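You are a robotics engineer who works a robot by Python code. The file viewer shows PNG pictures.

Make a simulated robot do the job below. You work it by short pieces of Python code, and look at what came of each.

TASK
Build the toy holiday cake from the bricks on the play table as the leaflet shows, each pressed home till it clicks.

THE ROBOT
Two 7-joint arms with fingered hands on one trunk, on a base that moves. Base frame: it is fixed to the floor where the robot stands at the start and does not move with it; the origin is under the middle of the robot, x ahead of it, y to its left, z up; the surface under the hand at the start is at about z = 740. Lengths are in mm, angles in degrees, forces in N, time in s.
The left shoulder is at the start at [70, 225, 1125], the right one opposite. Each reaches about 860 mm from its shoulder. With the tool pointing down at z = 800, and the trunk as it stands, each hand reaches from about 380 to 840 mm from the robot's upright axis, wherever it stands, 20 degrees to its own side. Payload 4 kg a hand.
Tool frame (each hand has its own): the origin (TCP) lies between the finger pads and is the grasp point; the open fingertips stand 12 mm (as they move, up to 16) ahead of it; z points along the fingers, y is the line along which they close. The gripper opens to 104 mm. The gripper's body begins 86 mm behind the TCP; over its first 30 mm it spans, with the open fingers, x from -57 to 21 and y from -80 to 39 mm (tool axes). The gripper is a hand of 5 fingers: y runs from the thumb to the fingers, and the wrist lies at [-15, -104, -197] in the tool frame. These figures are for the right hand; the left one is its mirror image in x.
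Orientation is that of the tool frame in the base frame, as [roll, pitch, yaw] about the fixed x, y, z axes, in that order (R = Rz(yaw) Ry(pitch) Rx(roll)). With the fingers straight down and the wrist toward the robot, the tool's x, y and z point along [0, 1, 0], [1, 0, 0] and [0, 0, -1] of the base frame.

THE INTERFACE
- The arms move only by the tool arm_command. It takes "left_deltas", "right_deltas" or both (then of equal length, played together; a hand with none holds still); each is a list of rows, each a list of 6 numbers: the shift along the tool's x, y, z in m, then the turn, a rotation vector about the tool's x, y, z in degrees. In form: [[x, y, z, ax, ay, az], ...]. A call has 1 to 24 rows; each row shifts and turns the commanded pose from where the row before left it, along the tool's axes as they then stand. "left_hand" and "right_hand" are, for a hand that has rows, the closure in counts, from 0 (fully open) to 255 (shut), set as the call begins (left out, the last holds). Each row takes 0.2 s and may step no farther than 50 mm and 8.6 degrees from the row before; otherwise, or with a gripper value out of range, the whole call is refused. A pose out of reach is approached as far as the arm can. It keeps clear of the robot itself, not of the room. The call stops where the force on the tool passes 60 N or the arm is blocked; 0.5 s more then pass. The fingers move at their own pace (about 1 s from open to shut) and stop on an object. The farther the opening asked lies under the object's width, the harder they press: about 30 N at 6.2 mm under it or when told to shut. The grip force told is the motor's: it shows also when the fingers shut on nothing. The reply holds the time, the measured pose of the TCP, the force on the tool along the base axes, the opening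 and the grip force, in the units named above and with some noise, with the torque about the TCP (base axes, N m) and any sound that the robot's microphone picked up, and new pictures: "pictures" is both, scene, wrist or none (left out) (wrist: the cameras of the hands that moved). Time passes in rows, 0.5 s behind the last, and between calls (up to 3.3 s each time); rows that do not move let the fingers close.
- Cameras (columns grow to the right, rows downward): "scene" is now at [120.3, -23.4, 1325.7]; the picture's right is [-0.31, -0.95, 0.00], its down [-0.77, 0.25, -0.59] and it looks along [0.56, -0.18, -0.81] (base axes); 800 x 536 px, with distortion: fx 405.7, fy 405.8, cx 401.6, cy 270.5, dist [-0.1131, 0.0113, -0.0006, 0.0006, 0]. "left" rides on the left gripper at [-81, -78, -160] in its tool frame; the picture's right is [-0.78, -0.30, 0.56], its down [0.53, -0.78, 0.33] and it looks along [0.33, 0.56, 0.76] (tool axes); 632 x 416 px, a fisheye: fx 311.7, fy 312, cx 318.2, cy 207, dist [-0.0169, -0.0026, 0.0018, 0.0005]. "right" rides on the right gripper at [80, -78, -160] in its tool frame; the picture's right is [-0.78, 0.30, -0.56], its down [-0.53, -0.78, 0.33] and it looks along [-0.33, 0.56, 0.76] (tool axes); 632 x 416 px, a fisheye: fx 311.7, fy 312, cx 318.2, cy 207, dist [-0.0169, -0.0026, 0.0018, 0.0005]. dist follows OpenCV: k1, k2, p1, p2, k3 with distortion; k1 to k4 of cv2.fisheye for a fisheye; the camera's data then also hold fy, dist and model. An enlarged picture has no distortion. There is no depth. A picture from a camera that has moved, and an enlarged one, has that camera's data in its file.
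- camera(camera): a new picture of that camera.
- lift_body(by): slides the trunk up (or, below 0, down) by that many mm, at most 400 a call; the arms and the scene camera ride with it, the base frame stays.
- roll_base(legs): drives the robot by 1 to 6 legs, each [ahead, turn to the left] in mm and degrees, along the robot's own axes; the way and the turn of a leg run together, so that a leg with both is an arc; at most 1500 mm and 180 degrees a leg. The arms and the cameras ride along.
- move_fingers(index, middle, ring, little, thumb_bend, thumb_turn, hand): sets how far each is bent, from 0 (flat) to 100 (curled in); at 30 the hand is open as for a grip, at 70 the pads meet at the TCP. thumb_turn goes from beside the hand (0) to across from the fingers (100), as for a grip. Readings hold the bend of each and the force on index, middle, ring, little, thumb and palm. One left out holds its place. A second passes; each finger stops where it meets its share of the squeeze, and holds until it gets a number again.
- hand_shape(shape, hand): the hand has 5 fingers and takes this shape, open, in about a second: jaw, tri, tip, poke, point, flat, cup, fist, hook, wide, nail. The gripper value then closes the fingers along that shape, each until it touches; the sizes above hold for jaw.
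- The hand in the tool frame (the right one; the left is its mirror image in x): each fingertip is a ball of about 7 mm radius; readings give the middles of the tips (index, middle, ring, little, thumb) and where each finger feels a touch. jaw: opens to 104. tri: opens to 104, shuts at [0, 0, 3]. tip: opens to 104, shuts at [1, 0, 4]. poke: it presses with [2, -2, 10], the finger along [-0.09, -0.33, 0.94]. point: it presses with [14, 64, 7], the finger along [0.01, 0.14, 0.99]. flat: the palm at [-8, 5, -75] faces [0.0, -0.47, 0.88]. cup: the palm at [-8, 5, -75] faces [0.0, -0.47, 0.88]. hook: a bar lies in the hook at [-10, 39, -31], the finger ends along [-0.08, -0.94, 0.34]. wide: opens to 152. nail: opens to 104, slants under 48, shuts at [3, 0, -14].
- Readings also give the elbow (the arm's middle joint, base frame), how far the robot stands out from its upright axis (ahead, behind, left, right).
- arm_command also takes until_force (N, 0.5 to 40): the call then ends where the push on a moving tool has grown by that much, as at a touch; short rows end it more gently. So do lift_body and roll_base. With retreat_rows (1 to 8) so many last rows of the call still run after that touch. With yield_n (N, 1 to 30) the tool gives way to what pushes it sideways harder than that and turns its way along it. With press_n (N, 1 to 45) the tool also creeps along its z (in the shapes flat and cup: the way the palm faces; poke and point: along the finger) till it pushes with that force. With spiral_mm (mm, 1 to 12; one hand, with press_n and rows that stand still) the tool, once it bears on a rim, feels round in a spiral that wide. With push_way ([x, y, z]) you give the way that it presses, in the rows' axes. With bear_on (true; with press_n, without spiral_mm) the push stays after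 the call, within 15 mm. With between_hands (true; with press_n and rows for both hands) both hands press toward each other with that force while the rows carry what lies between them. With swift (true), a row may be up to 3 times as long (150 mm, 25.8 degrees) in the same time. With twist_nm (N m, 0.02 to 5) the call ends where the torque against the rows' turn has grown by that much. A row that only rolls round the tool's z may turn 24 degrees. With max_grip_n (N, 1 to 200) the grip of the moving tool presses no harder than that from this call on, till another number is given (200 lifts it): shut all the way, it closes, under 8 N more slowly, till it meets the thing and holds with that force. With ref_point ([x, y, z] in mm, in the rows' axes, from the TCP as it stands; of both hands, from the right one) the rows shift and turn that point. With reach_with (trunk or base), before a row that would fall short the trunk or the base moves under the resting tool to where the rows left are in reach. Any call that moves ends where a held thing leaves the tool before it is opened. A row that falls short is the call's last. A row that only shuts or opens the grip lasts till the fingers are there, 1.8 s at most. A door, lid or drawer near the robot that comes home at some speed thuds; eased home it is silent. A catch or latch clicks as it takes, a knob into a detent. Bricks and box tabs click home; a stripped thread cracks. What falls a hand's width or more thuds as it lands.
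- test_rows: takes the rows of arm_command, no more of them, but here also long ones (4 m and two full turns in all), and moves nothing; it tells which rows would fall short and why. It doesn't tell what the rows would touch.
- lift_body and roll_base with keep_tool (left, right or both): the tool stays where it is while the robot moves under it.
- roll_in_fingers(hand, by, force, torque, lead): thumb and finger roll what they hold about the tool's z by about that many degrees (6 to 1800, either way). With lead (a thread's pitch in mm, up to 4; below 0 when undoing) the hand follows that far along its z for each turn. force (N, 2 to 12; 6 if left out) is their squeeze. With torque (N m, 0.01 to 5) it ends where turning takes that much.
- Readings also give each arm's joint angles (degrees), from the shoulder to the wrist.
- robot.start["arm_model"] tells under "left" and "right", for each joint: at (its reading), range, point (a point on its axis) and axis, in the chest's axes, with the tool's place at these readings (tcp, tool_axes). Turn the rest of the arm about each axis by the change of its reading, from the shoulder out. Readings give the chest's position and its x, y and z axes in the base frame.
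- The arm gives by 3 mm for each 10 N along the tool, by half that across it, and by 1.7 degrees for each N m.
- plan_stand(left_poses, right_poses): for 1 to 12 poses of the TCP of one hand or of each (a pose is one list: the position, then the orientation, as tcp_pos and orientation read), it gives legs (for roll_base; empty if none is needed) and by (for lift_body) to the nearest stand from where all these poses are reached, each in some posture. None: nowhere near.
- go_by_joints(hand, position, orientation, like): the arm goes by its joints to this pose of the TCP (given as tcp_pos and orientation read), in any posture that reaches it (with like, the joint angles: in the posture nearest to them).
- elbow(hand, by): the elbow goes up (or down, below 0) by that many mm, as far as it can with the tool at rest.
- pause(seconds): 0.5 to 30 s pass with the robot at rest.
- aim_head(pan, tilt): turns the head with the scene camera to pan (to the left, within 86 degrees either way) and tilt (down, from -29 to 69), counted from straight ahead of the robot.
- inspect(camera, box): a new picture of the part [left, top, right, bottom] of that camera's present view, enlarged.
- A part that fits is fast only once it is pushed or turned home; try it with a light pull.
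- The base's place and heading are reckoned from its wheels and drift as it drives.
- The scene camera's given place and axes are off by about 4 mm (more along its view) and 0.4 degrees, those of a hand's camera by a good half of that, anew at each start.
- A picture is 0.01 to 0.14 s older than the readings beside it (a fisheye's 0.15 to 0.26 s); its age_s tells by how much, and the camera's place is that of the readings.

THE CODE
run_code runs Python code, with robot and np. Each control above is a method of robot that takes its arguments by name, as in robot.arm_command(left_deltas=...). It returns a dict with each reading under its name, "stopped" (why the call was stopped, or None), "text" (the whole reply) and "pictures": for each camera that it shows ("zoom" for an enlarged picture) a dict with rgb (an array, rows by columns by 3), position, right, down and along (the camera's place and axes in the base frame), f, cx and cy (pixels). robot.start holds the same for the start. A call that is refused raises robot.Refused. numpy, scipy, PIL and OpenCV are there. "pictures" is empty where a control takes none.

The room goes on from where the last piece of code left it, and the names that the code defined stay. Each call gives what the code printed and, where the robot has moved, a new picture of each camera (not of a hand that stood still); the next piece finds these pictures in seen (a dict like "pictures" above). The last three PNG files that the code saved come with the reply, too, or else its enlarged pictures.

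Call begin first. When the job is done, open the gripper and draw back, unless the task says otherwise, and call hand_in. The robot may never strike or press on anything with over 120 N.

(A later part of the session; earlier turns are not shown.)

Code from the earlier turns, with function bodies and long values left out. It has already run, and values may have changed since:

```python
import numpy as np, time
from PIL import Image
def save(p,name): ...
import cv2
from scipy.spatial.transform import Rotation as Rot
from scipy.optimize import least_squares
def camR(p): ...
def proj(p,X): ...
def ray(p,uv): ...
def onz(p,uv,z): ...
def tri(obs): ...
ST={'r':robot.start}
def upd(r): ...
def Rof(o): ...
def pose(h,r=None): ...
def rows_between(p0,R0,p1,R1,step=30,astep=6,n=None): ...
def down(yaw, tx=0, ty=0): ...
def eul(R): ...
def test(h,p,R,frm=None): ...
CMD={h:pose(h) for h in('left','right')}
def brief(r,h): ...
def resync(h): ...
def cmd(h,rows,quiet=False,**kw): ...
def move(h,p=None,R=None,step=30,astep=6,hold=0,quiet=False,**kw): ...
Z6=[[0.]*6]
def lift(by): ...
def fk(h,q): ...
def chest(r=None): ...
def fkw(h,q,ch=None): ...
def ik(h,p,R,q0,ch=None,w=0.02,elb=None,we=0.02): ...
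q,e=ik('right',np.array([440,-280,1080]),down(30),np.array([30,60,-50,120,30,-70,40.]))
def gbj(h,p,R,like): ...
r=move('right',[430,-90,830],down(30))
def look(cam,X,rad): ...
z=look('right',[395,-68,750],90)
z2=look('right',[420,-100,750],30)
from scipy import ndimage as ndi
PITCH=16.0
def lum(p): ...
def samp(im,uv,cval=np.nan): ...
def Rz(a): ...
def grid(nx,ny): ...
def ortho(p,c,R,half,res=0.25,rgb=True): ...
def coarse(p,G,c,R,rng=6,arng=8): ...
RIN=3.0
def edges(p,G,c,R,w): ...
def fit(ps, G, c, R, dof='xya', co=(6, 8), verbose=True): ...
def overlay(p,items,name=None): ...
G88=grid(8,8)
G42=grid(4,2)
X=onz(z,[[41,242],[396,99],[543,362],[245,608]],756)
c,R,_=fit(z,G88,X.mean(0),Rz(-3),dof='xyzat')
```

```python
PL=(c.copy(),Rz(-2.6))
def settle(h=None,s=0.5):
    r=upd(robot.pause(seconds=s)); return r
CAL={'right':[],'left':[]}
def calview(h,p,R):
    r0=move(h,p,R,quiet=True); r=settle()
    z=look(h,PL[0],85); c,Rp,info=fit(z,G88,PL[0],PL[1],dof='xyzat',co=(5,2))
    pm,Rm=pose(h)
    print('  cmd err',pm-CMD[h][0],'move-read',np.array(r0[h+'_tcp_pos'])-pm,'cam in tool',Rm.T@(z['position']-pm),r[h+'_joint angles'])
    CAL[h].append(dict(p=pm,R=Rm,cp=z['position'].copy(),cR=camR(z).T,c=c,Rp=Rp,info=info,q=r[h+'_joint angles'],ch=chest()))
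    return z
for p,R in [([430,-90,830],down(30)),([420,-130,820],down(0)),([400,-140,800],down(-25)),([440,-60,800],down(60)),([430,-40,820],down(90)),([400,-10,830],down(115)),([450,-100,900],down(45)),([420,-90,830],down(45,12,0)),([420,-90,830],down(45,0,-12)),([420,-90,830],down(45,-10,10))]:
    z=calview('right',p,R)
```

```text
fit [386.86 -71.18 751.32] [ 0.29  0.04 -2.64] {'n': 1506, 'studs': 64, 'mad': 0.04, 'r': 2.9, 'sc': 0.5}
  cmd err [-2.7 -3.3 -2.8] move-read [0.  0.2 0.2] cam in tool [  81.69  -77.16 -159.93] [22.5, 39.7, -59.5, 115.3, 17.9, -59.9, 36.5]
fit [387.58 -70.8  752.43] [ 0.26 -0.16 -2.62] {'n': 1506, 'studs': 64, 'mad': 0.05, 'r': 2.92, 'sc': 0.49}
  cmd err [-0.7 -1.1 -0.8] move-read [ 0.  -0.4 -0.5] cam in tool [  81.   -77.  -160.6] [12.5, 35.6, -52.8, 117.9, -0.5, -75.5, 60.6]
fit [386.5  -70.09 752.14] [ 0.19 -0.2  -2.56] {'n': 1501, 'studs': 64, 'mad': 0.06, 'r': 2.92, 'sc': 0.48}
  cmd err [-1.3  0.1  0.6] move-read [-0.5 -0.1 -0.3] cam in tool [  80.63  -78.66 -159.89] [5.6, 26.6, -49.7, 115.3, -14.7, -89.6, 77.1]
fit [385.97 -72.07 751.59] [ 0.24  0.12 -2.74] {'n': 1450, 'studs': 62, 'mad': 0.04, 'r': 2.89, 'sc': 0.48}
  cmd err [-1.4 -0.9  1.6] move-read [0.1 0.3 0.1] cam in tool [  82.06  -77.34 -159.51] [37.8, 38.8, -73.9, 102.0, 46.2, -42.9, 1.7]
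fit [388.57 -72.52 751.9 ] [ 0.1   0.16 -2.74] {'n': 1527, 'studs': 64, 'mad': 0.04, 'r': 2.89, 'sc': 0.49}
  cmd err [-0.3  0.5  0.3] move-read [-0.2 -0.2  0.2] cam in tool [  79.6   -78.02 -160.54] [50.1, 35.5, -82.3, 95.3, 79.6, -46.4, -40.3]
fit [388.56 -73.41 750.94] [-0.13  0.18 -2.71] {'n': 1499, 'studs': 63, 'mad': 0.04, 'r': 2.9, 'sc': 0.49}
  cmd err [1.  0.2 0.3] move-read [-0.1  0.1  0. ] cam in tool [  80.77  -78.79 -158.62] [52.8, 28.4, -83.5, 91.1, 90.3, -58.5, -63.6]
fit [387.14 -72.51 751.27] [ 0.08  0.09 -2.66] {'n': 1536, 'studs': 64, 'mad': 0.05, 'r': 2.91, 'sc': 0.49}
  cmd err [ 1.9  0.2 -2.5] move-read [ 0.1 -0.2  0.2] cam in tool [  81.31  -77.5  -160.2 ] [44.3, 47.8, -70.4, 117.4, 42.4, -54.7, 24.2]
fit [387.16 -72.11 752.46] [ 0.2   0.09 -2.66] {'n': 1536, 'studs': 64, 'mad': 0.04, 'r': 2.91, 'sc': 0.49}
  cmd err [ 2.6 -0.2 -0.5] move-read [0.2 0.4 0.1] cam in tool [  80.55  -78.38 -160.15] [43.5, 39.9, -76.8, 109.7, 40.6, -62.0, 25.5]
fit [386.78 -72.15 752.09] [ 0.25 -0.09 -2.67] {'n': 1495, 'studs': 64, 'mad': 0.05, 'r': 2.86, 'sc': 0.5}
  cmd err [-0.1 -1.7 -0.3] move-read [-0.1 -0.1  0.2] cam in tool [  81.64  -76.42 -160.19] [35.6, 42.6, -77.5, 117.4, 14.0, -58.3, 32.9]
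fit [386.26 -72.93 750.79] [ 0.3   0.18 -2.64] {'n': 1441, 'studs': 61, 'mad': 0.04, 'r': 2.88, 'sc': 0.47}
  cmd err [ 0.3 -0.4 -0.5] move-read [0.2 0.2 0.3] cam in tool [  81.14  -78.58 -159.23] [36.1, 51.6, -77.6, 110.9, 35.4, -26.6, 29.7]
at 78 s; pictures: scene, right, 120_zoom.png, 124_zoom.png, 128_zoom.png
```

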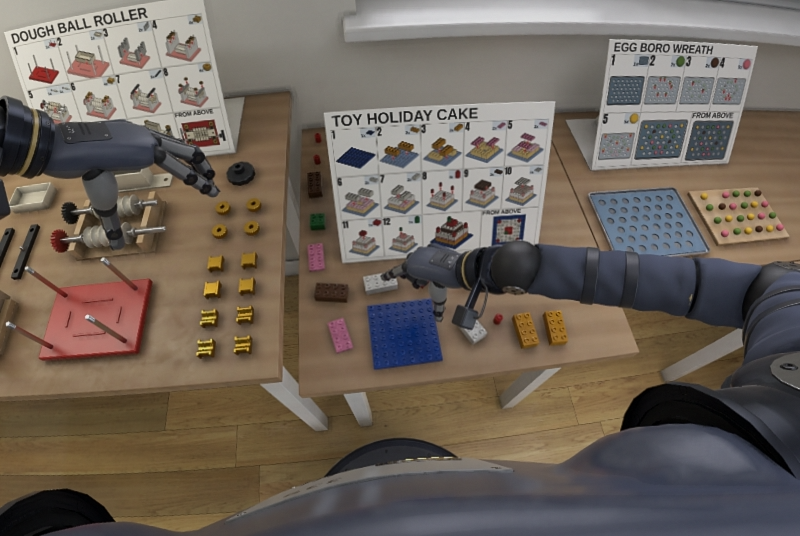

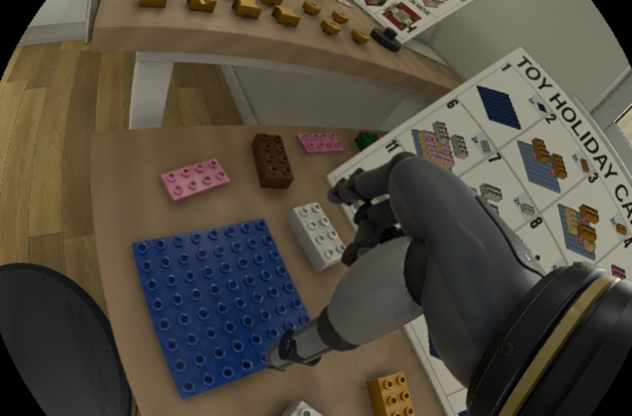

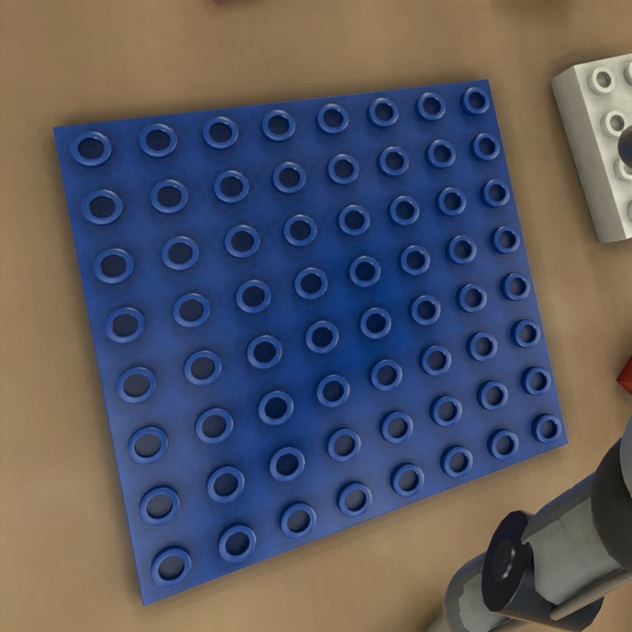

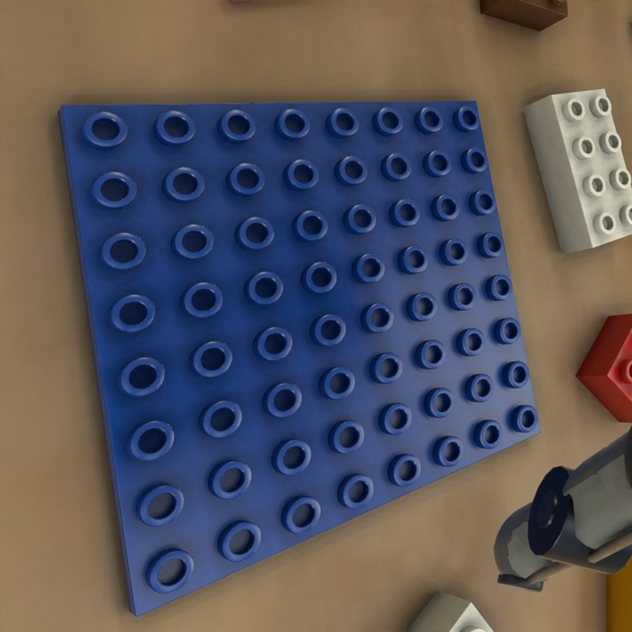

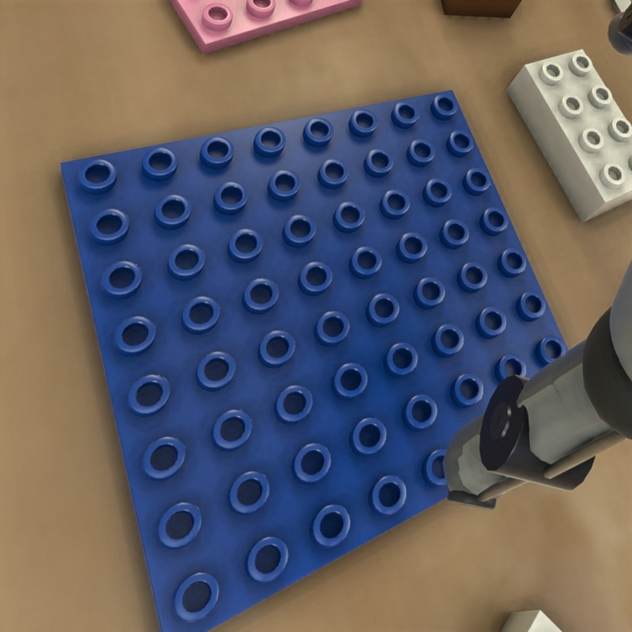

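```python
def handeye(h,src):
    D=CAL[h]
    def f(x):
        Rc=Rot.from_rotvec(x[3:6]).as_matrix(); out=[]
        for d in D:
            cc=d['cR'].T@(d['c']-d['cp'])*x[12]; Rpc=d['cR'].T@d['Rp']
            if src=='cam': Pw=d['cp']+d['cR']@x[:3]; Rw=d['cR']@Rc
            else:
                if src=='tcp': p,R=d['p'],d['R']
                else: p,R,_=fkw(h,d['q'],d['ch'])
                Pw=p+R@(NOM[h][0]+x[:3]); Rw=R@NOM[h][1]@Rc
            out+=list(Pw+Rw@cc-x[6:9]); out+=list(np.degrees((Rot.from_matrix(Rw@Rpc)*Rot.from_rotvec(x[9:12]).inv()).as_rotvec())*8)
        return np.array(out+[(x[12]-1)*200])
    s=least_squares(f,np.r_[np.zeros(6),PL[0],0,0,-.046,1])
    e=s.fun[:-1].reshape(-1,6); print(src,'t',s.x[:3],'r',np.degrees(s.x[3:6]),'plate',s.x[6:9],np.degrees(s.x[9:12]),'scale %.4f'%s.x[12],'rms',e[:,:3].std(0),e[:,3:].std(0)/8)
    return s.x
NOM={}
def nom(h):
    D=CAL[h]; NOM[h]=(np.mean([d['R'].T@(d['cp']-d['p']) for d in D],0),Rot.from_matrix([d['R'].T@d['cR'] for d in D]).mean().as_matrix())
nom('right'); print(NOM)
for src in('cam','tcp','fk'): handeye('right',src)
# small-move behaviour, judged by the plate
def campos():
    z=look('right',PL[0],85); c,Rp,info=fit(z,G88,PL[0],PL[1],dof='xyzat',co=(5,2),verbose=False)
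    return Rp.T@(z['position']-c)+Rp.T@(-camR(z).T@NOM['right'][1].T@NOM['right'][0])
resync('right'); move('right',[430,-80,800],down(45)); p0=campos(); m0=pose('right')[0]; Rt=CMD['right'][1]
for d in ([0,0,0],[0,0,0],[1,0,0],[1,0,0],[-1,0,0],[0,.5,0],[0,-.5,0],[0,0,-10],[0,0,10],[0,0,0]):
    r=cmd('right',[list(Rt.T@PL[1]@np.array(d)/1000)+[0,0,0]],quiet=True); p1=campos(); print(d,'seen',p1-p0,'read',pose('right')[0]-m0); p0=p1; m0=pose('right')[0]
def tiny(): Image.fromarray(np.zeros((8,8,3),np.uint8)).save('t.png')
tiny()
```

```text
{'right': (array([  81.04,  -77.79, -159.89]), array([[-0.78, -0.53, -0.33],
       [ 0.3 , -0.78,  0.56],
       [-0.56,  0.33,  0.76]]))}
cam t [-0.83 -0.84  2.55] r [ 0.11  0.02 -0.48] plate [388.38 -71.17 749.81] [ 0.   -0.07 -2.25] scale 0.9995 rms [0.56 0.4  0.46] [0.07 0.05 0.05]
tcp t [0.48 1.6  2.74] r [-0.11  0.13 -0.19] plate [387.92 -71.7  749.31] [-0.01 -0.05 -2.63] scale 0.9989 rms [0.53 0.66 0.41] [0.04 0.06 0.08]
fk t [0.54 1.08 4.16] r [-0.2   0.17 -0.13] plate [387.11 -71.97 748.3 ] [-0.03 -0.06 -2.74] scale 0.9990 rms [0.43 0.3  0.4 ] [0.05 0.04 0.04]
r t=79.1 p=[430.9, -78.4, 800.7] o=[-179.8, -0.1, 134.7] F=[-0.1, -0.5, 0.2] w=99.3 gf=0.0 ff=[0.0, 0.1, 0.0, 0.0, 0.0, 0.1] {"right joints allow a turn about the tool's z of": [120.0, -200.0]}
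[0, 0, 0] seen [ 1.29  0.71 -2.79] read [-0.1 -0.5  0.4]
[0, 0, 0] seen [-0.   -0.28  0.2 ] read [0.1 0.3 0. ]
[1, 0, 0] seen [-0.06  0.07  0.  ] read [-0.2 -0.2 -0.1]
[1, 0, 0] seen [ 0.47 -0.3  -0.6 ] read [ 0.8 -2.1 -1.5]
[-1, 0, 0] seen [ 1.68  0.01 -0.55] read [0.3 1.  1.7]
[0, 0.5, 0] seen [-0.97 -0.72  0.92] read [ 0.  -0.1 -0.1]
[0, -0.5, 0] seen [-0.02 -0.07 -0.11] read [ 0.  -0.1 -0.1]
[0, 0, -10] seen [-1.23 -0.29 -7.45] read [ -2.4  -0.6 -10.4]
[0, 0, 10] seen [1.64 0.66 8.03] read [ 1.1  1.2 10.2]
[0, 0, 0] seen [-1.15  0.14  0.15] read [ 0.4 -1.1 -0.3]
at 83 s; pictures: scene, right, t.png
```

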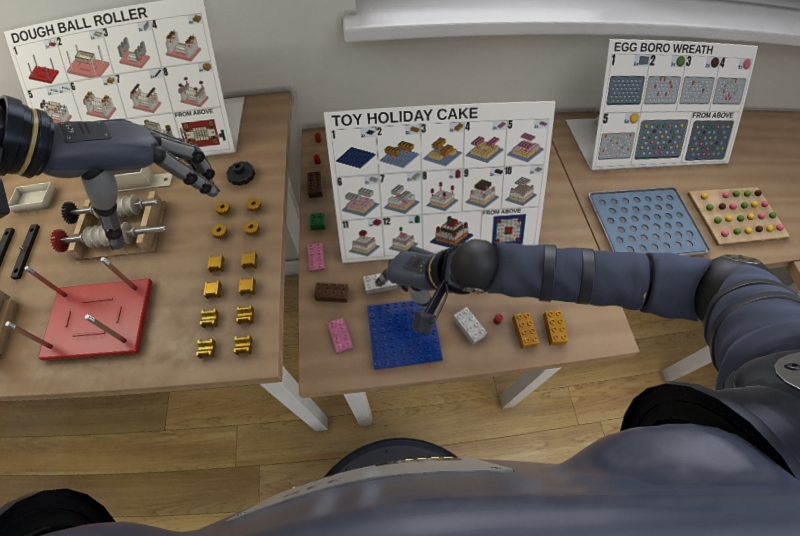

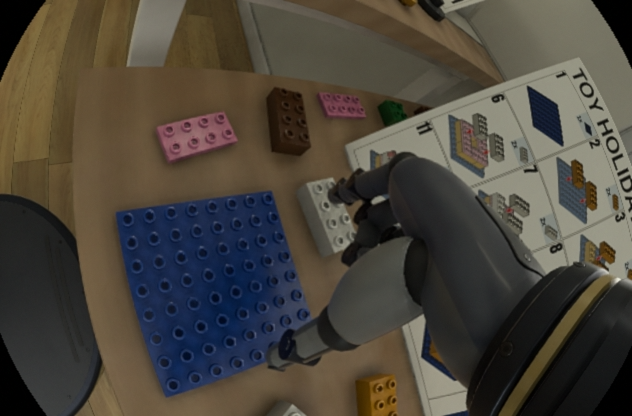

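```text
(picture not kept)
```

```python
settle(); p0=campos(); m0=pose('right')[0]
for d in ([0,0,0],[1,0,0],[1,0,0],[-1,0,0],[-1,0,0],[0,.5,0],[0,.5,0],[0,-.5,0],[0,-.5,0],[0,0,-10],[0,0,10],[0,0,0],[0,0,-5],[0,0,-5],[0,0,10],None,None):
    if d is not None: r=cmd('right',[list(Rt.T@PL[1]@np.array(d)/1000)+[0,0,0]],quiet=True)
    settle(s=0.8); p1=campos(); print(d,'seen',p1-p0,'read',pose('right')[0]-m0); p0=p1; m0=pose('right')[0]
tiny()
```

```text
[0, 0, 0] seen [ 0.02  0.08 -0.02] read [0. 0. 0.]
[1, 0, 0] seen [ 1.22  0.95 -0.05] read [0.8 0.6 0.2]
[1, 0, 0] seen [ 1.11 -0.03 -0.05] read [1.8 0.7 0.1]
[-1, 0, 0] seen [-0.93  0.2  -0.19] read [-2.7 -0.3 -0.1]
[-1, 0, 0] seen [-1.03 -0.84 -0.11] read [ 1.2 -1.   0.2]
[0, 0.5, 0] seen [ 0.26  1.16 -0.1 ] read [-0.8  0.3 -0.7]
[0, 0.5, 0] seen [ 0.06 -0.1  -0.02] read [ 0.  -0.1  0. ]
[0, -0.5, 0] seen [-0.03  0.06  0.02] read [0.  0.1 0. ]
[0, -0.5, 0] seen [-0.   -0.02  0.  ] read [0. 0. 0.]
[0, 0, -10] seen [ 0.34 -1.05 -9.81] read [  0.   -0.9 -10.5]
[0, 0, 10] seen [-0.13  0.11  8.82] read [-0.3 -0.7  9.2]
[0, 0, 0] seen [-0.04  0.08 -0.04] read [-0.1  0.   0. ]
[0, 0, -5] seen [ 0.32 -1.23 -4.46] read [ 1.8 -0.3 -3.3]
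[0, 0, -5] seen [ 0.08  0.1  -4.12] read [-0.1  1.2 -4.9]
[0, 0, 10] seen [-0.9   0.29 10.33] read [-1.7  0.4 10.9]
None seen [0.04 0.07 0.01] read [0.  0.1 0. ]
None seen [-0.01 -0.   -0.  ] read [0. 0. 0.]
at 104 s; pictures: scene, t.png
```

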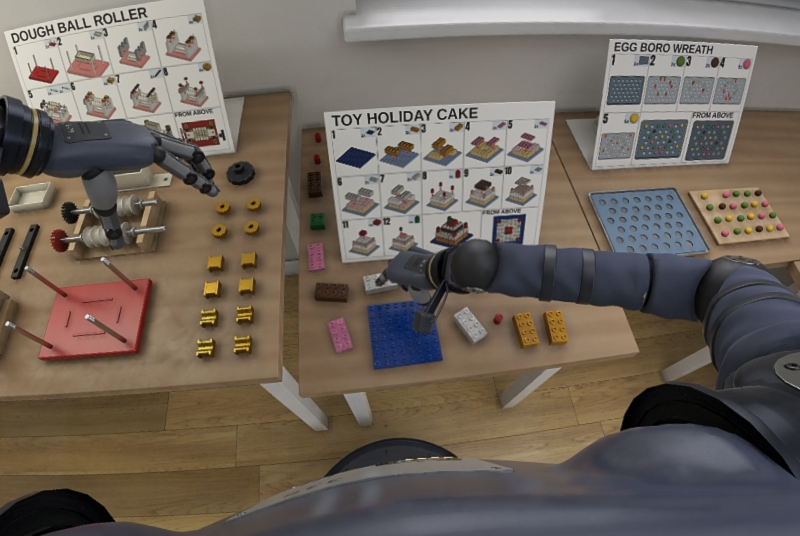

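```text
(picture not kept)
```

```python
HE={}
def sethe(h,x): HE[h]=(NOM[h][0]+x[:3],NOM[h][1]@Rot.from_rotvec(x[3:6]).as_matrix())
xr=handeye('right','tcp'); sethe('right',xr)
def fixcam(p,h):
    if h in HE:
        pm,Rm=pose(h); p['position']=pm+Rm@HE[h][0]; Rc=Rm@HE[h][1]; p['right'],p['down'],p['along']=Rc.T
    return p
def look(cam,X,rad):
    p=fixcam(dict(robot.camera(camera=cam)['pictures'][cam]),cam)
    X=np.array(X,float); H,W=p['rgb'].shape[:2]
    pts=X+rad*np.array([p['right'],-p['right'],p['down'],-p['down']])
    uv=proj(p,pts); b=[max(0,uv[:,0].min()),max(0,uv[:,1].min()),min(W,uv[:,0].max()),min(H,uv[:,1].max())]
    z=fixcam(dict(robot.inspect(camera=cam,box=[int(v) for v in b])['pictures']['zoom']),cam)
    z['cam']=cam; z['full']=p
    return z
def go(h,p=None,R=None,wait=0.6,quiet=True,**kw):
    # from the measured pose to the aim
    p0,R0=pose(h)
    if p is None: p=p0
    if R is None: R=R0
    CMD[h]=(p0,R0); r=move(h,p,R,quiet=quiet,**kw)
    if wait: settle(s=wait)
    return r
def mont(ims,name,hh=420):
    out=[cv2.resize(np.asarray(i),(int(i.shape[1]*hh/i.shape[0]),hh),interpolation=cv2.INTER_AREA) for i in ims]
    Image.fromarray(np.hstack(out)).save(name)
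go('right',[430,-80,850],down(45))
go('right',[450,-320,850],down(20))
P={}; ims=[]
for n,xy in [('o1',[478,-218]),('o2',[352,-290]),('o3',[345,-350])]:
    z=look('right',xy+[760],50)
    c,R,sc=coarse(z,G42,xy+[762],Rz(0),10,90)
    c,R,i=fit(z,G42,c,R,dof='xyza',co=None); P[n]=(c,R); ims.append(overlay(z,[(G42,c,R)]))
mont(ims,'a0.png')
```

```text
tcp t [0.48 1.6  2.74] r [-0.11  0.13 -0.19] plate [387.92 -71.7  749.31] [-0.01 -0.05 -2.63] scale 0.9989 rms [0.53 0.66 0.41] [0.04 0.06 0.08]
fit [ 475.76 -227.01  761.97] [ 0.    0.   70.71] {'n': 192, 'studs': 8, 'mad': 0.01, 'r': 2.93, 'sc': 0.0}
fit [ 347.55 -300.46  762.44] [ 0.    0.   -0.94] {'n': 192, 'studs': 8, 'mad': 0.01, 'r': 2.97, 'sc': 0.0}
fit [ 341.34 -360.26  762.68] [ 0.    0.   -7.77] {'n': 182, 'studs': 8, 'mad': 0.03, 'r': 2.96, 'sc': 0.0}
at 108 s; pictures: scene, right, a0.png
```

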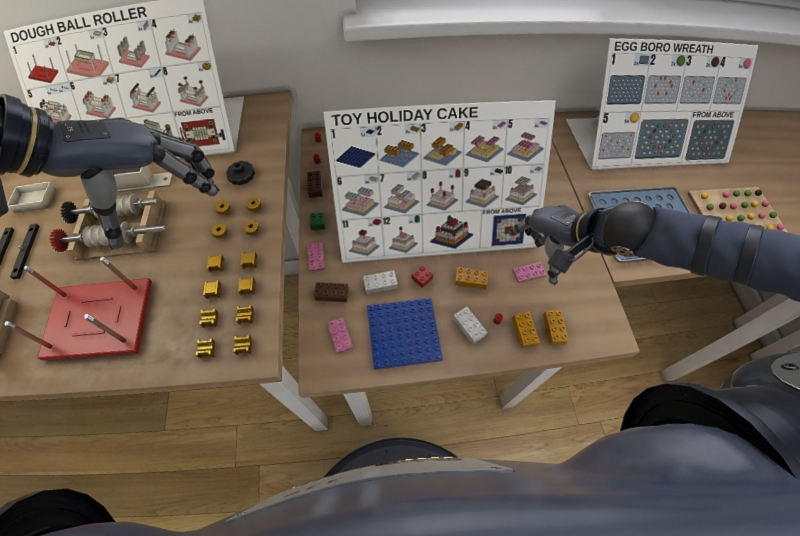

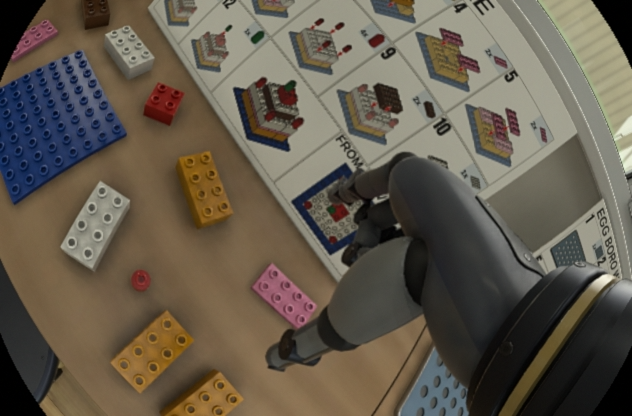

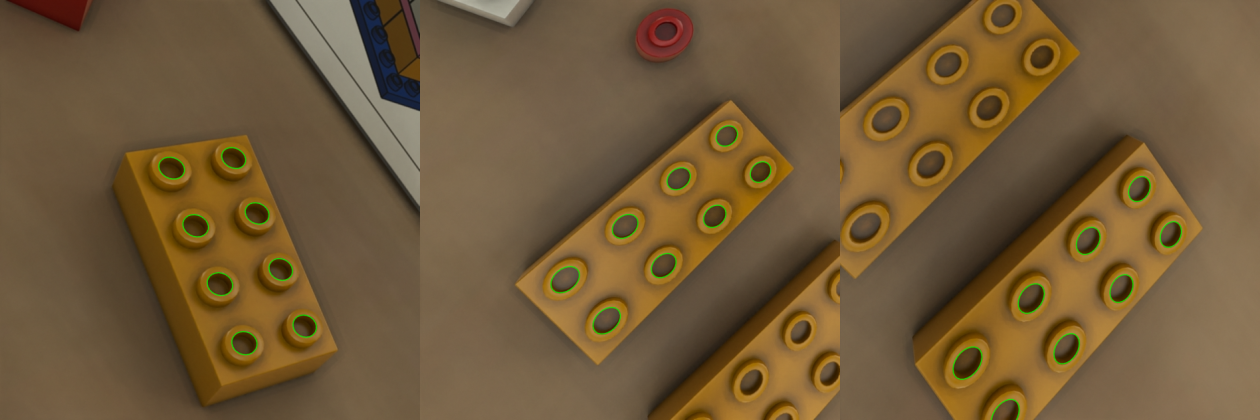

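```python
go('right',[425,-400,800],down(45),grip=145)
go('right',[425,-400,762],down(45))
def rel(h,d,n=1,**kw):
    p,R=pose(h); return cmd(h,[[float(v) for v in R.T@np.array(d,float)/1000/n]+[0,0,0]]*n,**kw)
r=rel('right',[0,0,-20],n=20,until_force=2)
r=settle(); brief(r,'right'); print(r['right_fingertips'])
print(r['text'])
z=look('right',pose('right')[0],45); save(z,'a0.png')
pm,Rm=pose('right'); tips=np.array(r['right_fingertips'])@Rm.T+pm; print(tips)
im=np.ascontiguousarray(z['rgb']).copy()
for t in tips[[0,4]]:
    uv=proj(z,t); rr=7*z['f']/((t-z['position'])@z['along']); cv2.circle(im,tuple(int(v) for v in uv),int(rr),(0,255,0),1)
Image.fromarray(im).save('a0.png')
go('right',[425,-400,820],down(45))
```

```text
r t=114.9 p=[426.1, -399.1, 751.9] o=[179.7, 0.0, 135.0] F=[0.4, 0.5, 0.2] w=45.3 gf=0.1 ff=[0.0, 0.1, 0.1, 0.0, 0.4, 0.0] STOP=stopped in row 12 (right hand): the force on the tool changed by as much as was asked; the commanded pose now lies on the row's line, as far along as the tool got {'right_touch': [None, None, None, None, [4.3, -33.6, 11.3]], "right joints allow a turn about the tool's z of": [10.0, -140.0], 'stopped in row 12 (right hand)': "the force on the tool changed by as much as was asked; the commanded pose now lies on the row's line, as far along as the tool got"}
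r t=115.4 p=[426.1, -399.1, 751.9] o=[179.6, 0.0, 135.0] F=[-0.2, 0.6, 0.7] w=45.3 gf=0.1 ff=[0.0, 0.0, 0.0, 0.1, 0.8, 0.0] {'left_mean force': [-0.23, 0.06, -0.17], 'right_mean force': [-0.07, 0.0, 0.65], 'right_touch': [None, None, None, None, [4.0, -33.6, 12.0]]}
[[0.3, 30.4, 4.2], [-9.0, -4.3, -45.9], [-25.7, -7.0, -55.2], [-37.6, -7.4, -62.1], [0.0, -30.3, 2.1]]
clock: 115.4
left_tcp_pos: [429.0, 200.3, 1119.3]
left_orientation: [179.8, 0.2, 30.1]
left_wrist_force: [-0.5, 0.1, 0.1]
left_mean force: [-0.23, 0.06, -0.17]
left_ft_torque: [0.01, -0.02, -0.02]
left_grip_width: 103.9
left_grip_force: 0.1
left_shape: jaw
left_bend: [30.0, 30.0, 30.0, 30.0, 30.0, 97.0]
left_finger forces: [0.0, 0.0, 0.0, 0.0, 0.0, 0.0]
left_fingertips: [[-6.3, 58.2, 2.0], [10.6, 58.5, 3.6], [28.6, 60.0, 0.6], [42.8, 57.4, -19.4], [0.2, -59.0, 2.0]]
left_joint angles: [63.9, 68.3, -51.4, 125.0, 94.4, -69.9, -6.5]
left_elbow: [197.6, 524.6, 1226.3]
right_tcp_pos: [426.1, -399.1, 751.9]
right_orientation: [179.6, 0.0, 135.0]
right_wrist_force: [-0.2, 0.6, 0.7]
right_mean force: [-0.07, 0.0, 0.65]
right_ft_torque: [0.01, 0.01, -0.01]
right_grip_width: 45.3
right_grip_force: 0.1
right_shape: tip
right_bend: [52.0, 93.0, 95.0, 96.0, 53.0, 100.0]
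right_finger forces: [0.0, 0.0, 0.0, 0.1, 0.8, 0.0]
right_fingertips: [[0.3, 30.4, 4.2], [-9.0, -4.3, -45.9], [-25.7, -7.0, -55.2], [-37.6, -7.4, -62.1], [0.0, -30.3, 2.1]]
right_touch: [-, -, -, -, [4.0, -33.6, 12.0]]
right_joint angles: [31.9, 69.8, -76.6, 82.1, 127.5, -21.1, -75.2]
right_elbow: [140.8, -527.8, 1165.5]
trunk travel left (down, up): [-771.0, 169.0]
robot x, y, heading: [1.3, 0.4, 0.1]
stands out: [506.0, 270.0, 602.0, 591.0]
chest position: [-0.5, 0.5, 1275.5]
chest axes: [[1.0, 0.0, 0.0], [0.0, 1.0, 0.0], [0.0, 0.0, 1.0]]
head pan, tilt: [-10.1, 60.0]
[[ 447.4  -377.37  747.91]
 [ 429.2  -408.73  797.77]
 [ 439.05 -422.49  807.05]
 [ 447.15 -431.23  813.95]
 [ 404.69 -420.51  749.59]]
at 117 s; pictures: scene, right, a0.png
```

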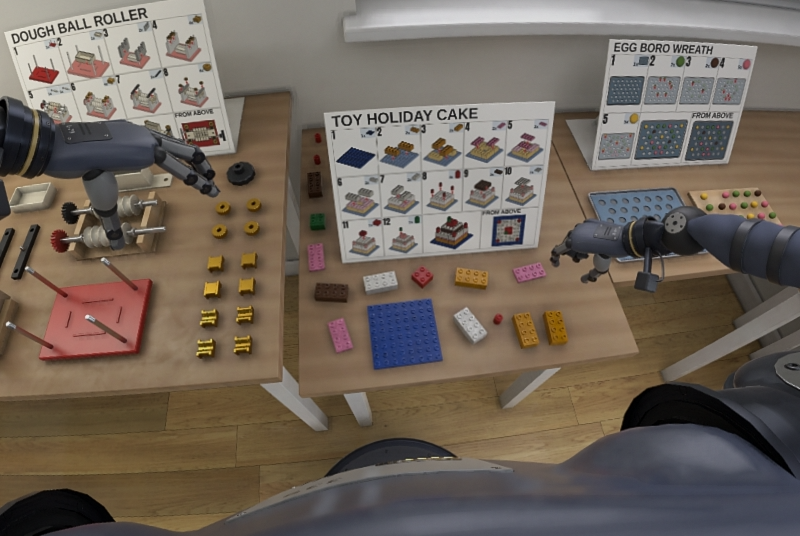

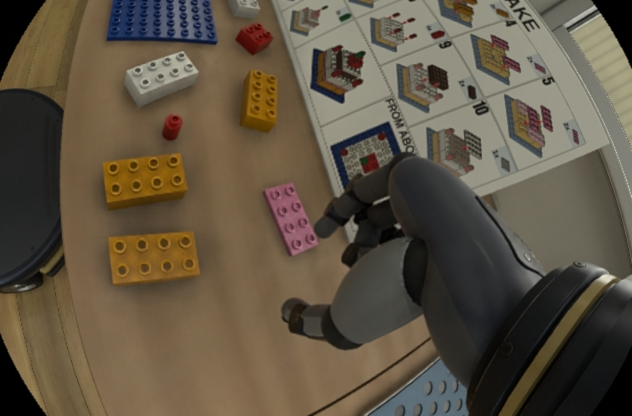

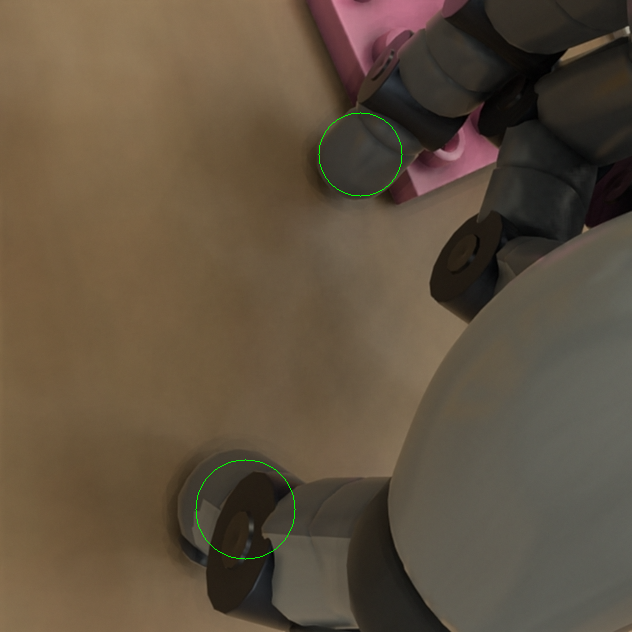

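```python
TZ=740.0
def handeye2(h,zp=750.6):
    D=CAL[h]
    def f(x):
        Rc=Rot.from_rotvec(x[3:6]).as_matrix(); out=[]
        for d in D:
            cc=d['cR'].T@(d['c']-d['cp']); Rpc=d['cR'].T@d['Rp']
            p,R=d['p'],d['R']; Pw=p+R@(NOM[h][0]+x[:3]); Rw=R@NOM[h][1]@Rc
            out+=list(Pw+Rw@cc-x[6:9]); out+=list(np.degrees((Rot.from_matrix(Rw@Rpc)*Rot.from_rotvec(x[9:12]).inv()).as_rotvec())*8)
        return np.array(out+[(x[8]-zp)*5,x[9]*2000,x[10]*2000])
    s=least_squares(f,np.r_[np.zeros(6),PL[0],0,0,-.046])
    e=s.fun[:-3].reshape(-1,6); print('t',s.x[:3],'r',np.degrees(s.x[3:6]),'plate',s.x[6:9],np.degrees(s.x[9:12]),'rms',e[:,:3].std(0),e[:,3:].std(0)/8)
    return s.x
xr=handeye2('right'); sethe('right',xr); PL=(xr[6:9].copy(),Rz(np.degrees(xr[11])))
def yawof(R): return float(np.degrees(np.arctan2(R[1,0],R[0,0])))
def tyaw(R): return float(np.degrees(np.arctan2(R[1,1],R[0,1])))
def near(a,ref,per=180): return (a-ref+per/2)%per-per/2+ref
def cnt(w): return int(np.clip(round(255*(1-w/104.)),0,255))
def shape(h,s): return upd(robot.hand_shape(shape=s,hand=h))
go('right',[425,-400,850],down(30))
shape('right','tri')
c,R=P['o1']; yw=near(yawof(R)+90,0)
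go('right',[c[0],c[1],830],down(yw),grip=cnt(48))
go('right',[c[0],c[1],790],down(yw))
z=look('right',c,50); c,R,i=fit(z,G42,[c[0],c[1],763.4],R,dof='xyza',co=(4,3)); P['o1']=(c,R)
overlay(z,[(G42,c,R)],'a0.png'); brief(ST['r'],'right'); print(ST['r']['right_joint angles'])
```

```text
t [0.4  1.63 1.17] r [-0.12  0.1  -0.18] plate [387.93 -71.69 750.59] [-0.   -0.01 -2.63] rms [0.58 0.63 0.42] [0.04 0.06 0.08]
fit [ 475.85 -227.11  763.33] [ 0.    0.   70.62] {'n': 192, 'studs': 8, 'mad': 0.03, 'r': 2.89, 'sc': 0.5}
r t=123.7 p=[475.7, -227.2, 791.9] o=[179.8, 0.0, 70.5] F=[0.6, -0.5, -0.4] w=47.5 gf=0.1 ff=[0.0, 0.0, 0.1, 0.0, 0.1, 0.0] {'left_mean force': [-0.25, 0.16, -0.14], 'right_mean force': [0.14, 0.3, 0.25]}
[30.5, 46.3, -69.2, 106.2, 7.2, -72.1, 87.4]
at 124 s; pictures: scene, right, a0.png
```

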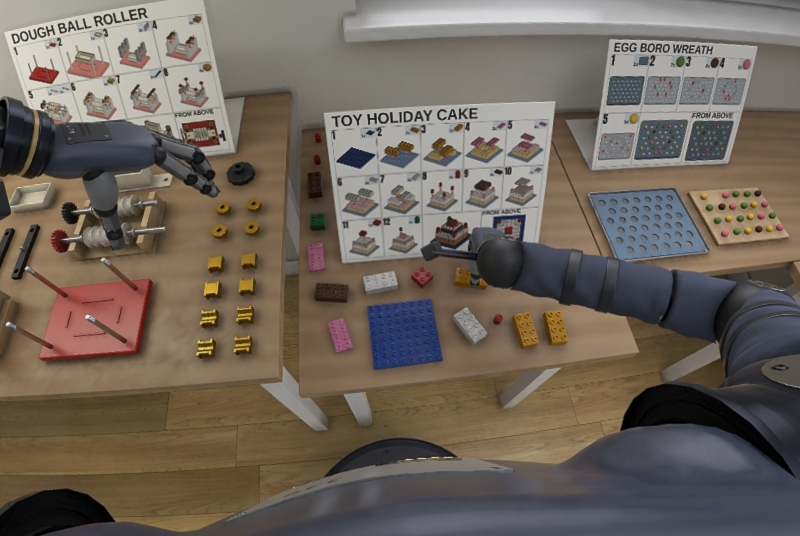

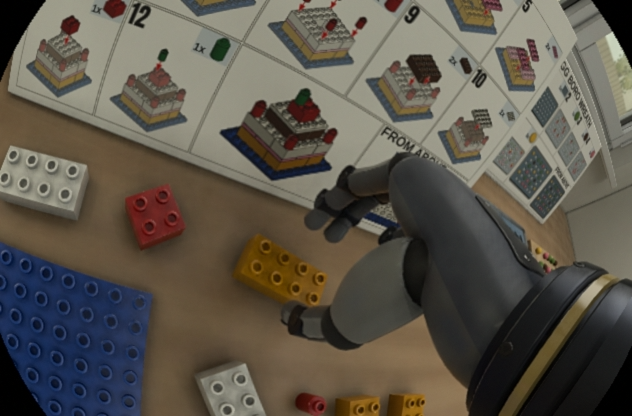

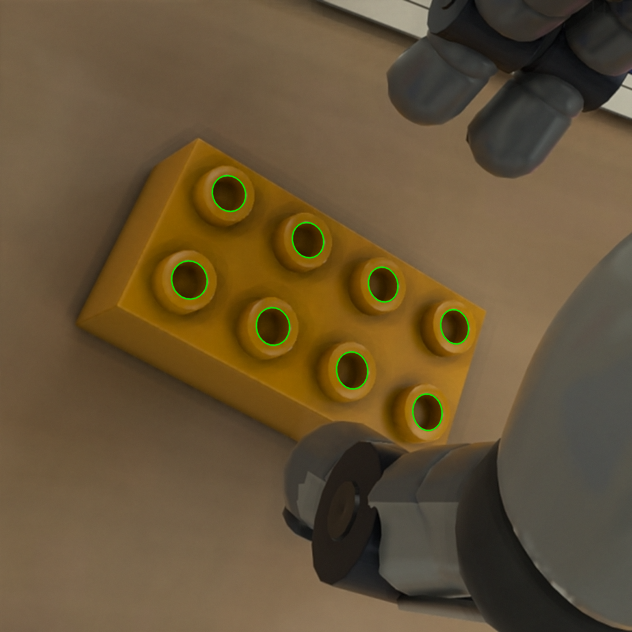

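```python
go('right',[c[0],c[1],757.5],down(near(yawof(R)+90,0)),step=8,until_force=4,quiet=False)
r=cmd('right',Z6*2,grip=255,max_grip_n=18); print(r['right_fingertips'],r.get('right_touch'))
settle()
def intool(h,c,R):
    pm,Rm=pose(h); return Rm.T@(c-pm),Rm.T@R
def fromtool(h,ct,Rt):
    pm,Rm=pose(h); return pm+Rm@ct,Rm@Rt
z=look('right',c,45); c1,R1,i=fit(z,G42,c,R,dof='xyzat',co=(3,3)); H=intool('right',c1,R1); print('in tool',H[0])
a=overlay(z,[(G42,c1,R1)])
r=rel('right',[0,0,40],n=4); settle()
c2,R2_=fromtool('right',*H); z=look('right',c2,45); c1,R1,i=fit(z,G42,c2,R2_,dof='xyzat',co=(3,3)); H=intool('right',c1,R1); print('in tool',H[0])
mont([a,overlay(z,[(G42,c1,R1)])],'a0.png',500)
```

```text
r t=125.5 p=[475.7, -228.8, 757.4] o=[179.9, 0.0, 71.0] F=[0.1, -0.1, -0.5] w=47.5 gf=0.1 ff=[0.1, 0.0, 0.1, 0.1, 0.0, 0.0] {"right joints allow a turn about the tool's z of": [120.0, -60.0]}
r t=127.6 p=[475.8, -229.1, 757.6] o=[179.9, 0.0, 71.0] F=[0.9, 0.7, 0.1] w=27.5 gf=17.8 ff=[8.4, 8.0, 0.0, 0.0, 16.4, 0.0] {'left_mean force': [-0.05, -0.15, 0.1], 'right_mean force': [0.31, 0.17, -0.06], 'right_touch': [[8.3, 16.0, 3.5], [-8.7, 14.4, 4.3], None, None, [0.1, -16.0, 2.8]], "right joints allow a turn about the tool's z of": [120.0, -60.0]}
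[[8.8, 19.8, 4.6], [-9.2, 19.8, 4.1], [-24.8, -7.6, -57.9], [-36.1, -7.9, -65.3], [0.3, -20.9, 3.1]] [[8.3, 16.0, 3.5], [-8.7, 14.4, 4.3], None, None, [0.1, -16.0, 2.8]]
fit [ 476.02 -227.64  764.75] [ 0.84  0.12 69.02] {'n': 144, 'studs': 6, 'mad': 0.03, 'r': 2.89, 'sc': 0.37}
in tool [ 1.45 -0.25 -7.15]
r t=129.4 p=[475.3, -227.1, 797.5] o=[-179.8, 0.1, 70.9] F=[0.3, 0.0, 0.0] w=26.4 gf=18.1 ff=[8.1, 8.1, 0.0, 0.0, 16.2, 0.0] {'right_touch': [[7.9, 15.9, 3.5], [-9.1, 15.2, 4.8], None, None, [-0.1, -15.6, 2.8]], "right joints allow a turn about the tool's z of": [70.0, -60.0]}
fit [ 475.5  -225.37  804.62] [ 1.19  0.33 68.92] {'n': 144, 'studs': 6, 'mad': 0.03, 'r': 2.88, 'sc': 0.38}
in tool [ 1.48 -0.35 -7.32]
at 130 s; pictures: scene, right, a0.png
```

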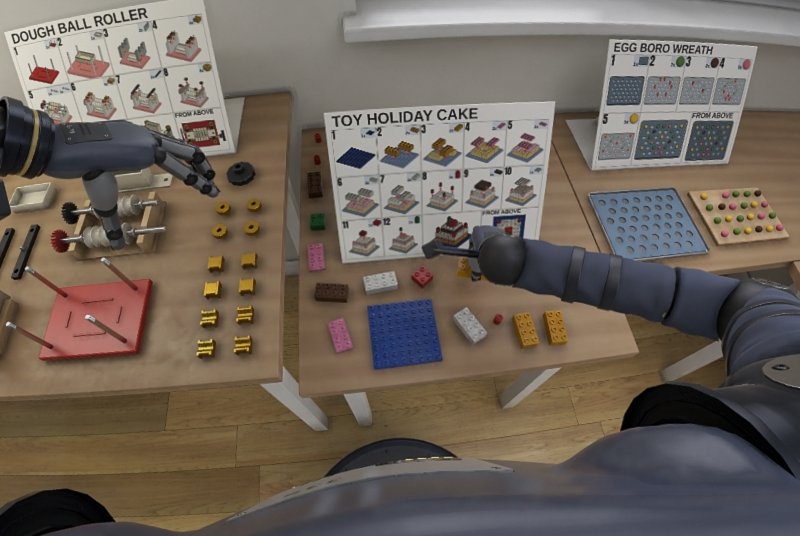

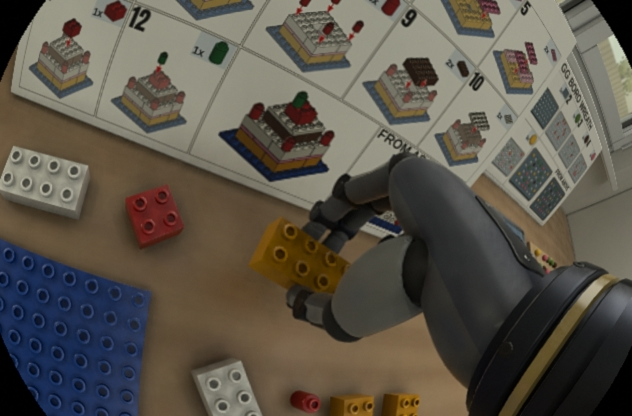

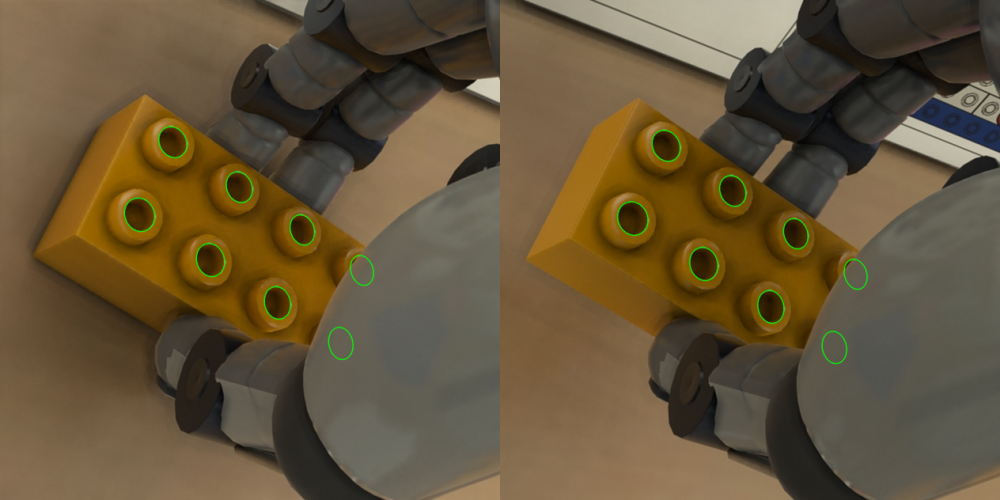

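```python
def coarse(p,G,c,R,rng=6,arng=8):
    res=0.4; half=np.abs(G[:,:2]).max()*1.2+rng+10
    k=np.arange(-13,14)*res; rr=np.hypot(*np.meshgrid(k,k))
    ring=((rr>3.2)&(rr<4.3))*1.; inn=((rr>1.4)&(rr<2.6))*1.
    SC={}
    for zz in np.unique(G[:,2]):
        im=ortho(p,np.array(c)+zz*R[:,2],R,half,res,False); ok=np.isfinite(im); im=np.where(ok,im,np.nanmean(im) if ok.any() else 0)
        SC[zz]=np.clip(cv2.filter2D(im,-1,ring/ring.sum()-inn/inn.sum()),-.3,.5)*ok
    d=np.arange(-rng,rng+.01,res); DX,DY=np.meshgrid(d,d,indexing='ij'); best=(-9,)
    for a in np.arange(-arng,arng+.01,1.0):
        s=0
        for zz,sc in SC.items():
            g=G[G[:,2]==zz]@Rz(a).T
            s=s+ndi.map_coordinates(sc,[(half-(DX[...,None]+g[:,0]))/res,(half-(DY[...,None]+g[:,1]))/res],order=1).sum(-1)/len(G)
        i=np.unravel_index(s.argmax(),s.shape)
        if s[i]>best[0]: best=(s[i],DX[i],DY[i],a)
    return np.array(c,float)+R@[best[1],best[2],0],R@Rz(best[3]),best[0]
def fit(ps,G,c,R,dof='xya',co=(6,8),verbose=True):
    if isinstance(ps,dict): ps=[ps]
    c=np.array(c,float); sc=0
    if co: c,R,sc=coarse(ps[0],G,c,R,*co)
    idx=[i for i,n in enumerate('xyztta') if n in dof]
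    for w in (1.2,0.8,0.6,0.5):
        E=[]
        for p in ps:
            k,uv=edges(p,G,c,R,w)
            if len(k): E.append((p,k,ray(p,uv)))
        if not E: print('fit failed'); return c,R,None
        def unp(x):
            v=np.zeros(6); v[idx]=x[:-1]; return c+v[:3],R@Rot.from_rotvec(np.radians(v[3:])).as_matrix()
        def f(x):
            cc,RR=unp(x); out=[]
            for p,k,d in E:
                o=(p['position']-cc)@RR; dd=d@RR; P=o+dd*((G[k,2]-o[2])/dd[:,2])[:,None]
                out.append(np.linalg.norm((P-G[k])[:,:2],axis=1)-x[-1])
            return np.concatenate(out+[x[:-1]*0.004])
        s=least_squares(f,np.r_[np.zeros(len(idx)),RIN],loss='cauchy',f_scale=0.1)
        c,R=unp(s.x)
    info=dict(n=len(s.fun),studs=len(set(E[0][1])),mad=float(np.median(np.abs(s.fun))),r=float(s.x[-1]),sc=float(sc))
    if verbose: print('fit',c,np.array(eul(R)),{k:round(v,2) for k,v in info.items()})
    return c,R,info
# the build: name -> (col0,row0,ncol,nrow,height of its top face over the plate's face)
B,T=19.2,6.4
SL={'oA':(0,0,4,2,B),'oC':(2,4,4,2,B),'oB':(4,0,2,4,B),'oD':(0,2,2,4,B),
    'pL':(0,0,2,4,B+T),'pR':(4,2,2,4,B+T),'pF':(2,0,4,2,B+T),'pK':(0,4,4,2,B+T),
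    'wA':(0,0,4,2,2*B+T),'wC':(2,4,4,2,2*B+T),'wB':(4,0,2,4,2*B+T),'wD':(0,2,2,4,2*B+T),
    'r00':(0,0,1,1,3*B+T),'r50':(5,0,1,1,3*B+T),'r05':(0,5,1,1,3*B+T),'r55':(5,5,1,1,3*B+T),
    'bF':(1,1,4,2,3*B+T),'bK':(1,3,4,2,3*B+T),'top':(1,1,4,4,3*B+2*T),'red':(2,2,2,2,4*B+2*T),'grn':(2,2,1,1,5*B+2*T)}
DONE=[]
def slotc(n):
    c0,r0,nc,nr,h=SL[n]; return np.array([(r0+(nr-1)/2-2.5)*16,-(c0+(nc-1)/2-2.5)*16,h])
def slotG(n):
    c0,r0,nc,nr,h=SL[n]; return grid(nr,nc)
def model(excl=()):
    Hh={(c,r):0. for c in range(-1,7) for r in range(-1,7)}
    for n in DONE+list(excl):
        c0,r0,nc,nr,h=SL[n]
        for c in range(c0,c0+nc):
            for r in range(r0,r0+nr): Hh[c,r]=max(Hh[c,r],h) if n not in excl else np.nan
    return np.array([[(r-2.5)*16,-(c-2.5)*16,h] for (c,r),h in Hh.items() if np.isfinite(h)])
def seeplate(h,excl=(),co=(3,2),rad=80,dof='xyza',at=None,verbose=True):
    global PL
    G=model(excl); z=look(h,PL[0]+[0,0,G[:,2].max()/2] if at is None else at,rad)
    c,R,i=fit(z,G,PL[0],PL[1],dof=dof,co=co,verbose=verbose)
    if i and i['studs']>=6 and i['mad']<0.12: PL=(c,Rz(yawof(R)))
    else: print('!! plate fit poor')
    return overlay(z,[(G,c,R)])
HELD={}
def seeheld(h,co=(2,2),dof='xyzat',verbose=True):
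    G,ct,Rt=HELD[h]; c,R=fromtool(h,ct,Rt); z=look(h,c,max(22,np.abs(G).max()+20))
    c,R,i=fit(z,G,c,R,dof=dof,co=co,verbose=False)
    if i and i['mad']<0.12: HELD[h]=(G,)+intool(h,c,R)
    else: print('!! held fit poor')
    if verbose: print('held in tool',HELD[h][1],'rpy',np.array(eul(R)),i and (i['studs'],round(i['mad'],2)))
    return overlay(z,[(G,c,R)])
def aim(h,n,dz,ref,off=(0,0)):
    # tool pose that holds the part level, dz over its home; ref: wanted tool yaw
    G,ct,Rt=HELD[h]; cw=PL[0]+PL[1]@(slotc(n)+[off[0],off[1],dz]); best=None
    for k in range(4):
        Rw=PL[1]@Rz(90*k); Gs=G@Rz(90*k).T
        if np.abs(np.abs(Gs).max(0)-np.abs(slotG(n)).max(0)).max()>1: continue
        Rm=Rw@Rt.T; d=abs(near(tyaw(Rm),ref,360)-ref)
        if best is None or d<best[0]: best=(d,cw-Rm@ct,Rm)
    return best[1],best[2]
def err(h,n):
    G,ct,Rt=HELD[h]; c,R=fromtool(h,ct,Rt); d=PL[1].T@(c-PL[0])-slotc(n); Rr_=PL[1].T@R
    e=np.r_[d,near(yawof(Rr_),0,90),np.degrees(Rr_[:2,2])]
    print(n,'off xyz',e[:3],'yaw %.2f'%e[3],'lean',e[4:]); return e
HELD['right']=(G42,)+H
p,R=aim('right','oC',30,0); go('right',p,R)
a=seeplate('right',['oC']); b=seeheld('right'); err('right','oC')
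p,R=aim('right','oC',8,0); go('right',p,R,step=8)
a=seeplate('right',['oC']); b=seeheld('right'); err('right','oC')
mont([a,b],'a0.png',500)
```

```text
fit [387.26 -70.82 750.78] [ 0.    0.   -2.75] {'n': 1127, 'studs': 49, 'mad': 0.06, 'r': 2.92, 'sc': 0.43}
held in tool [ 1.09 -0.36 -7.22] rpy [-0.26 -0.4  88.24] (6, 0.02)
oC off xyz [-0.82 -2.77 28.64] yaw 0.99 lean [-0.25 -0.41]
fit [387.85 -70.6  751.54] [ 0.    0.   -2.66] {'n': 1075, 'studs': 47, 'mad': 0.05, 'r': 2.91, 'sc': 0.41}
held in tool [ 1.08 -0.38 -7.24] rpy [-0.31  0.01 87.35] (6, 0.02)
oC off xyz [ 0.14 -0.14 10.29] yaw 0.01 lean [-0.31  0.01]
at 134 s; pictures: scene, right, a0.png
```

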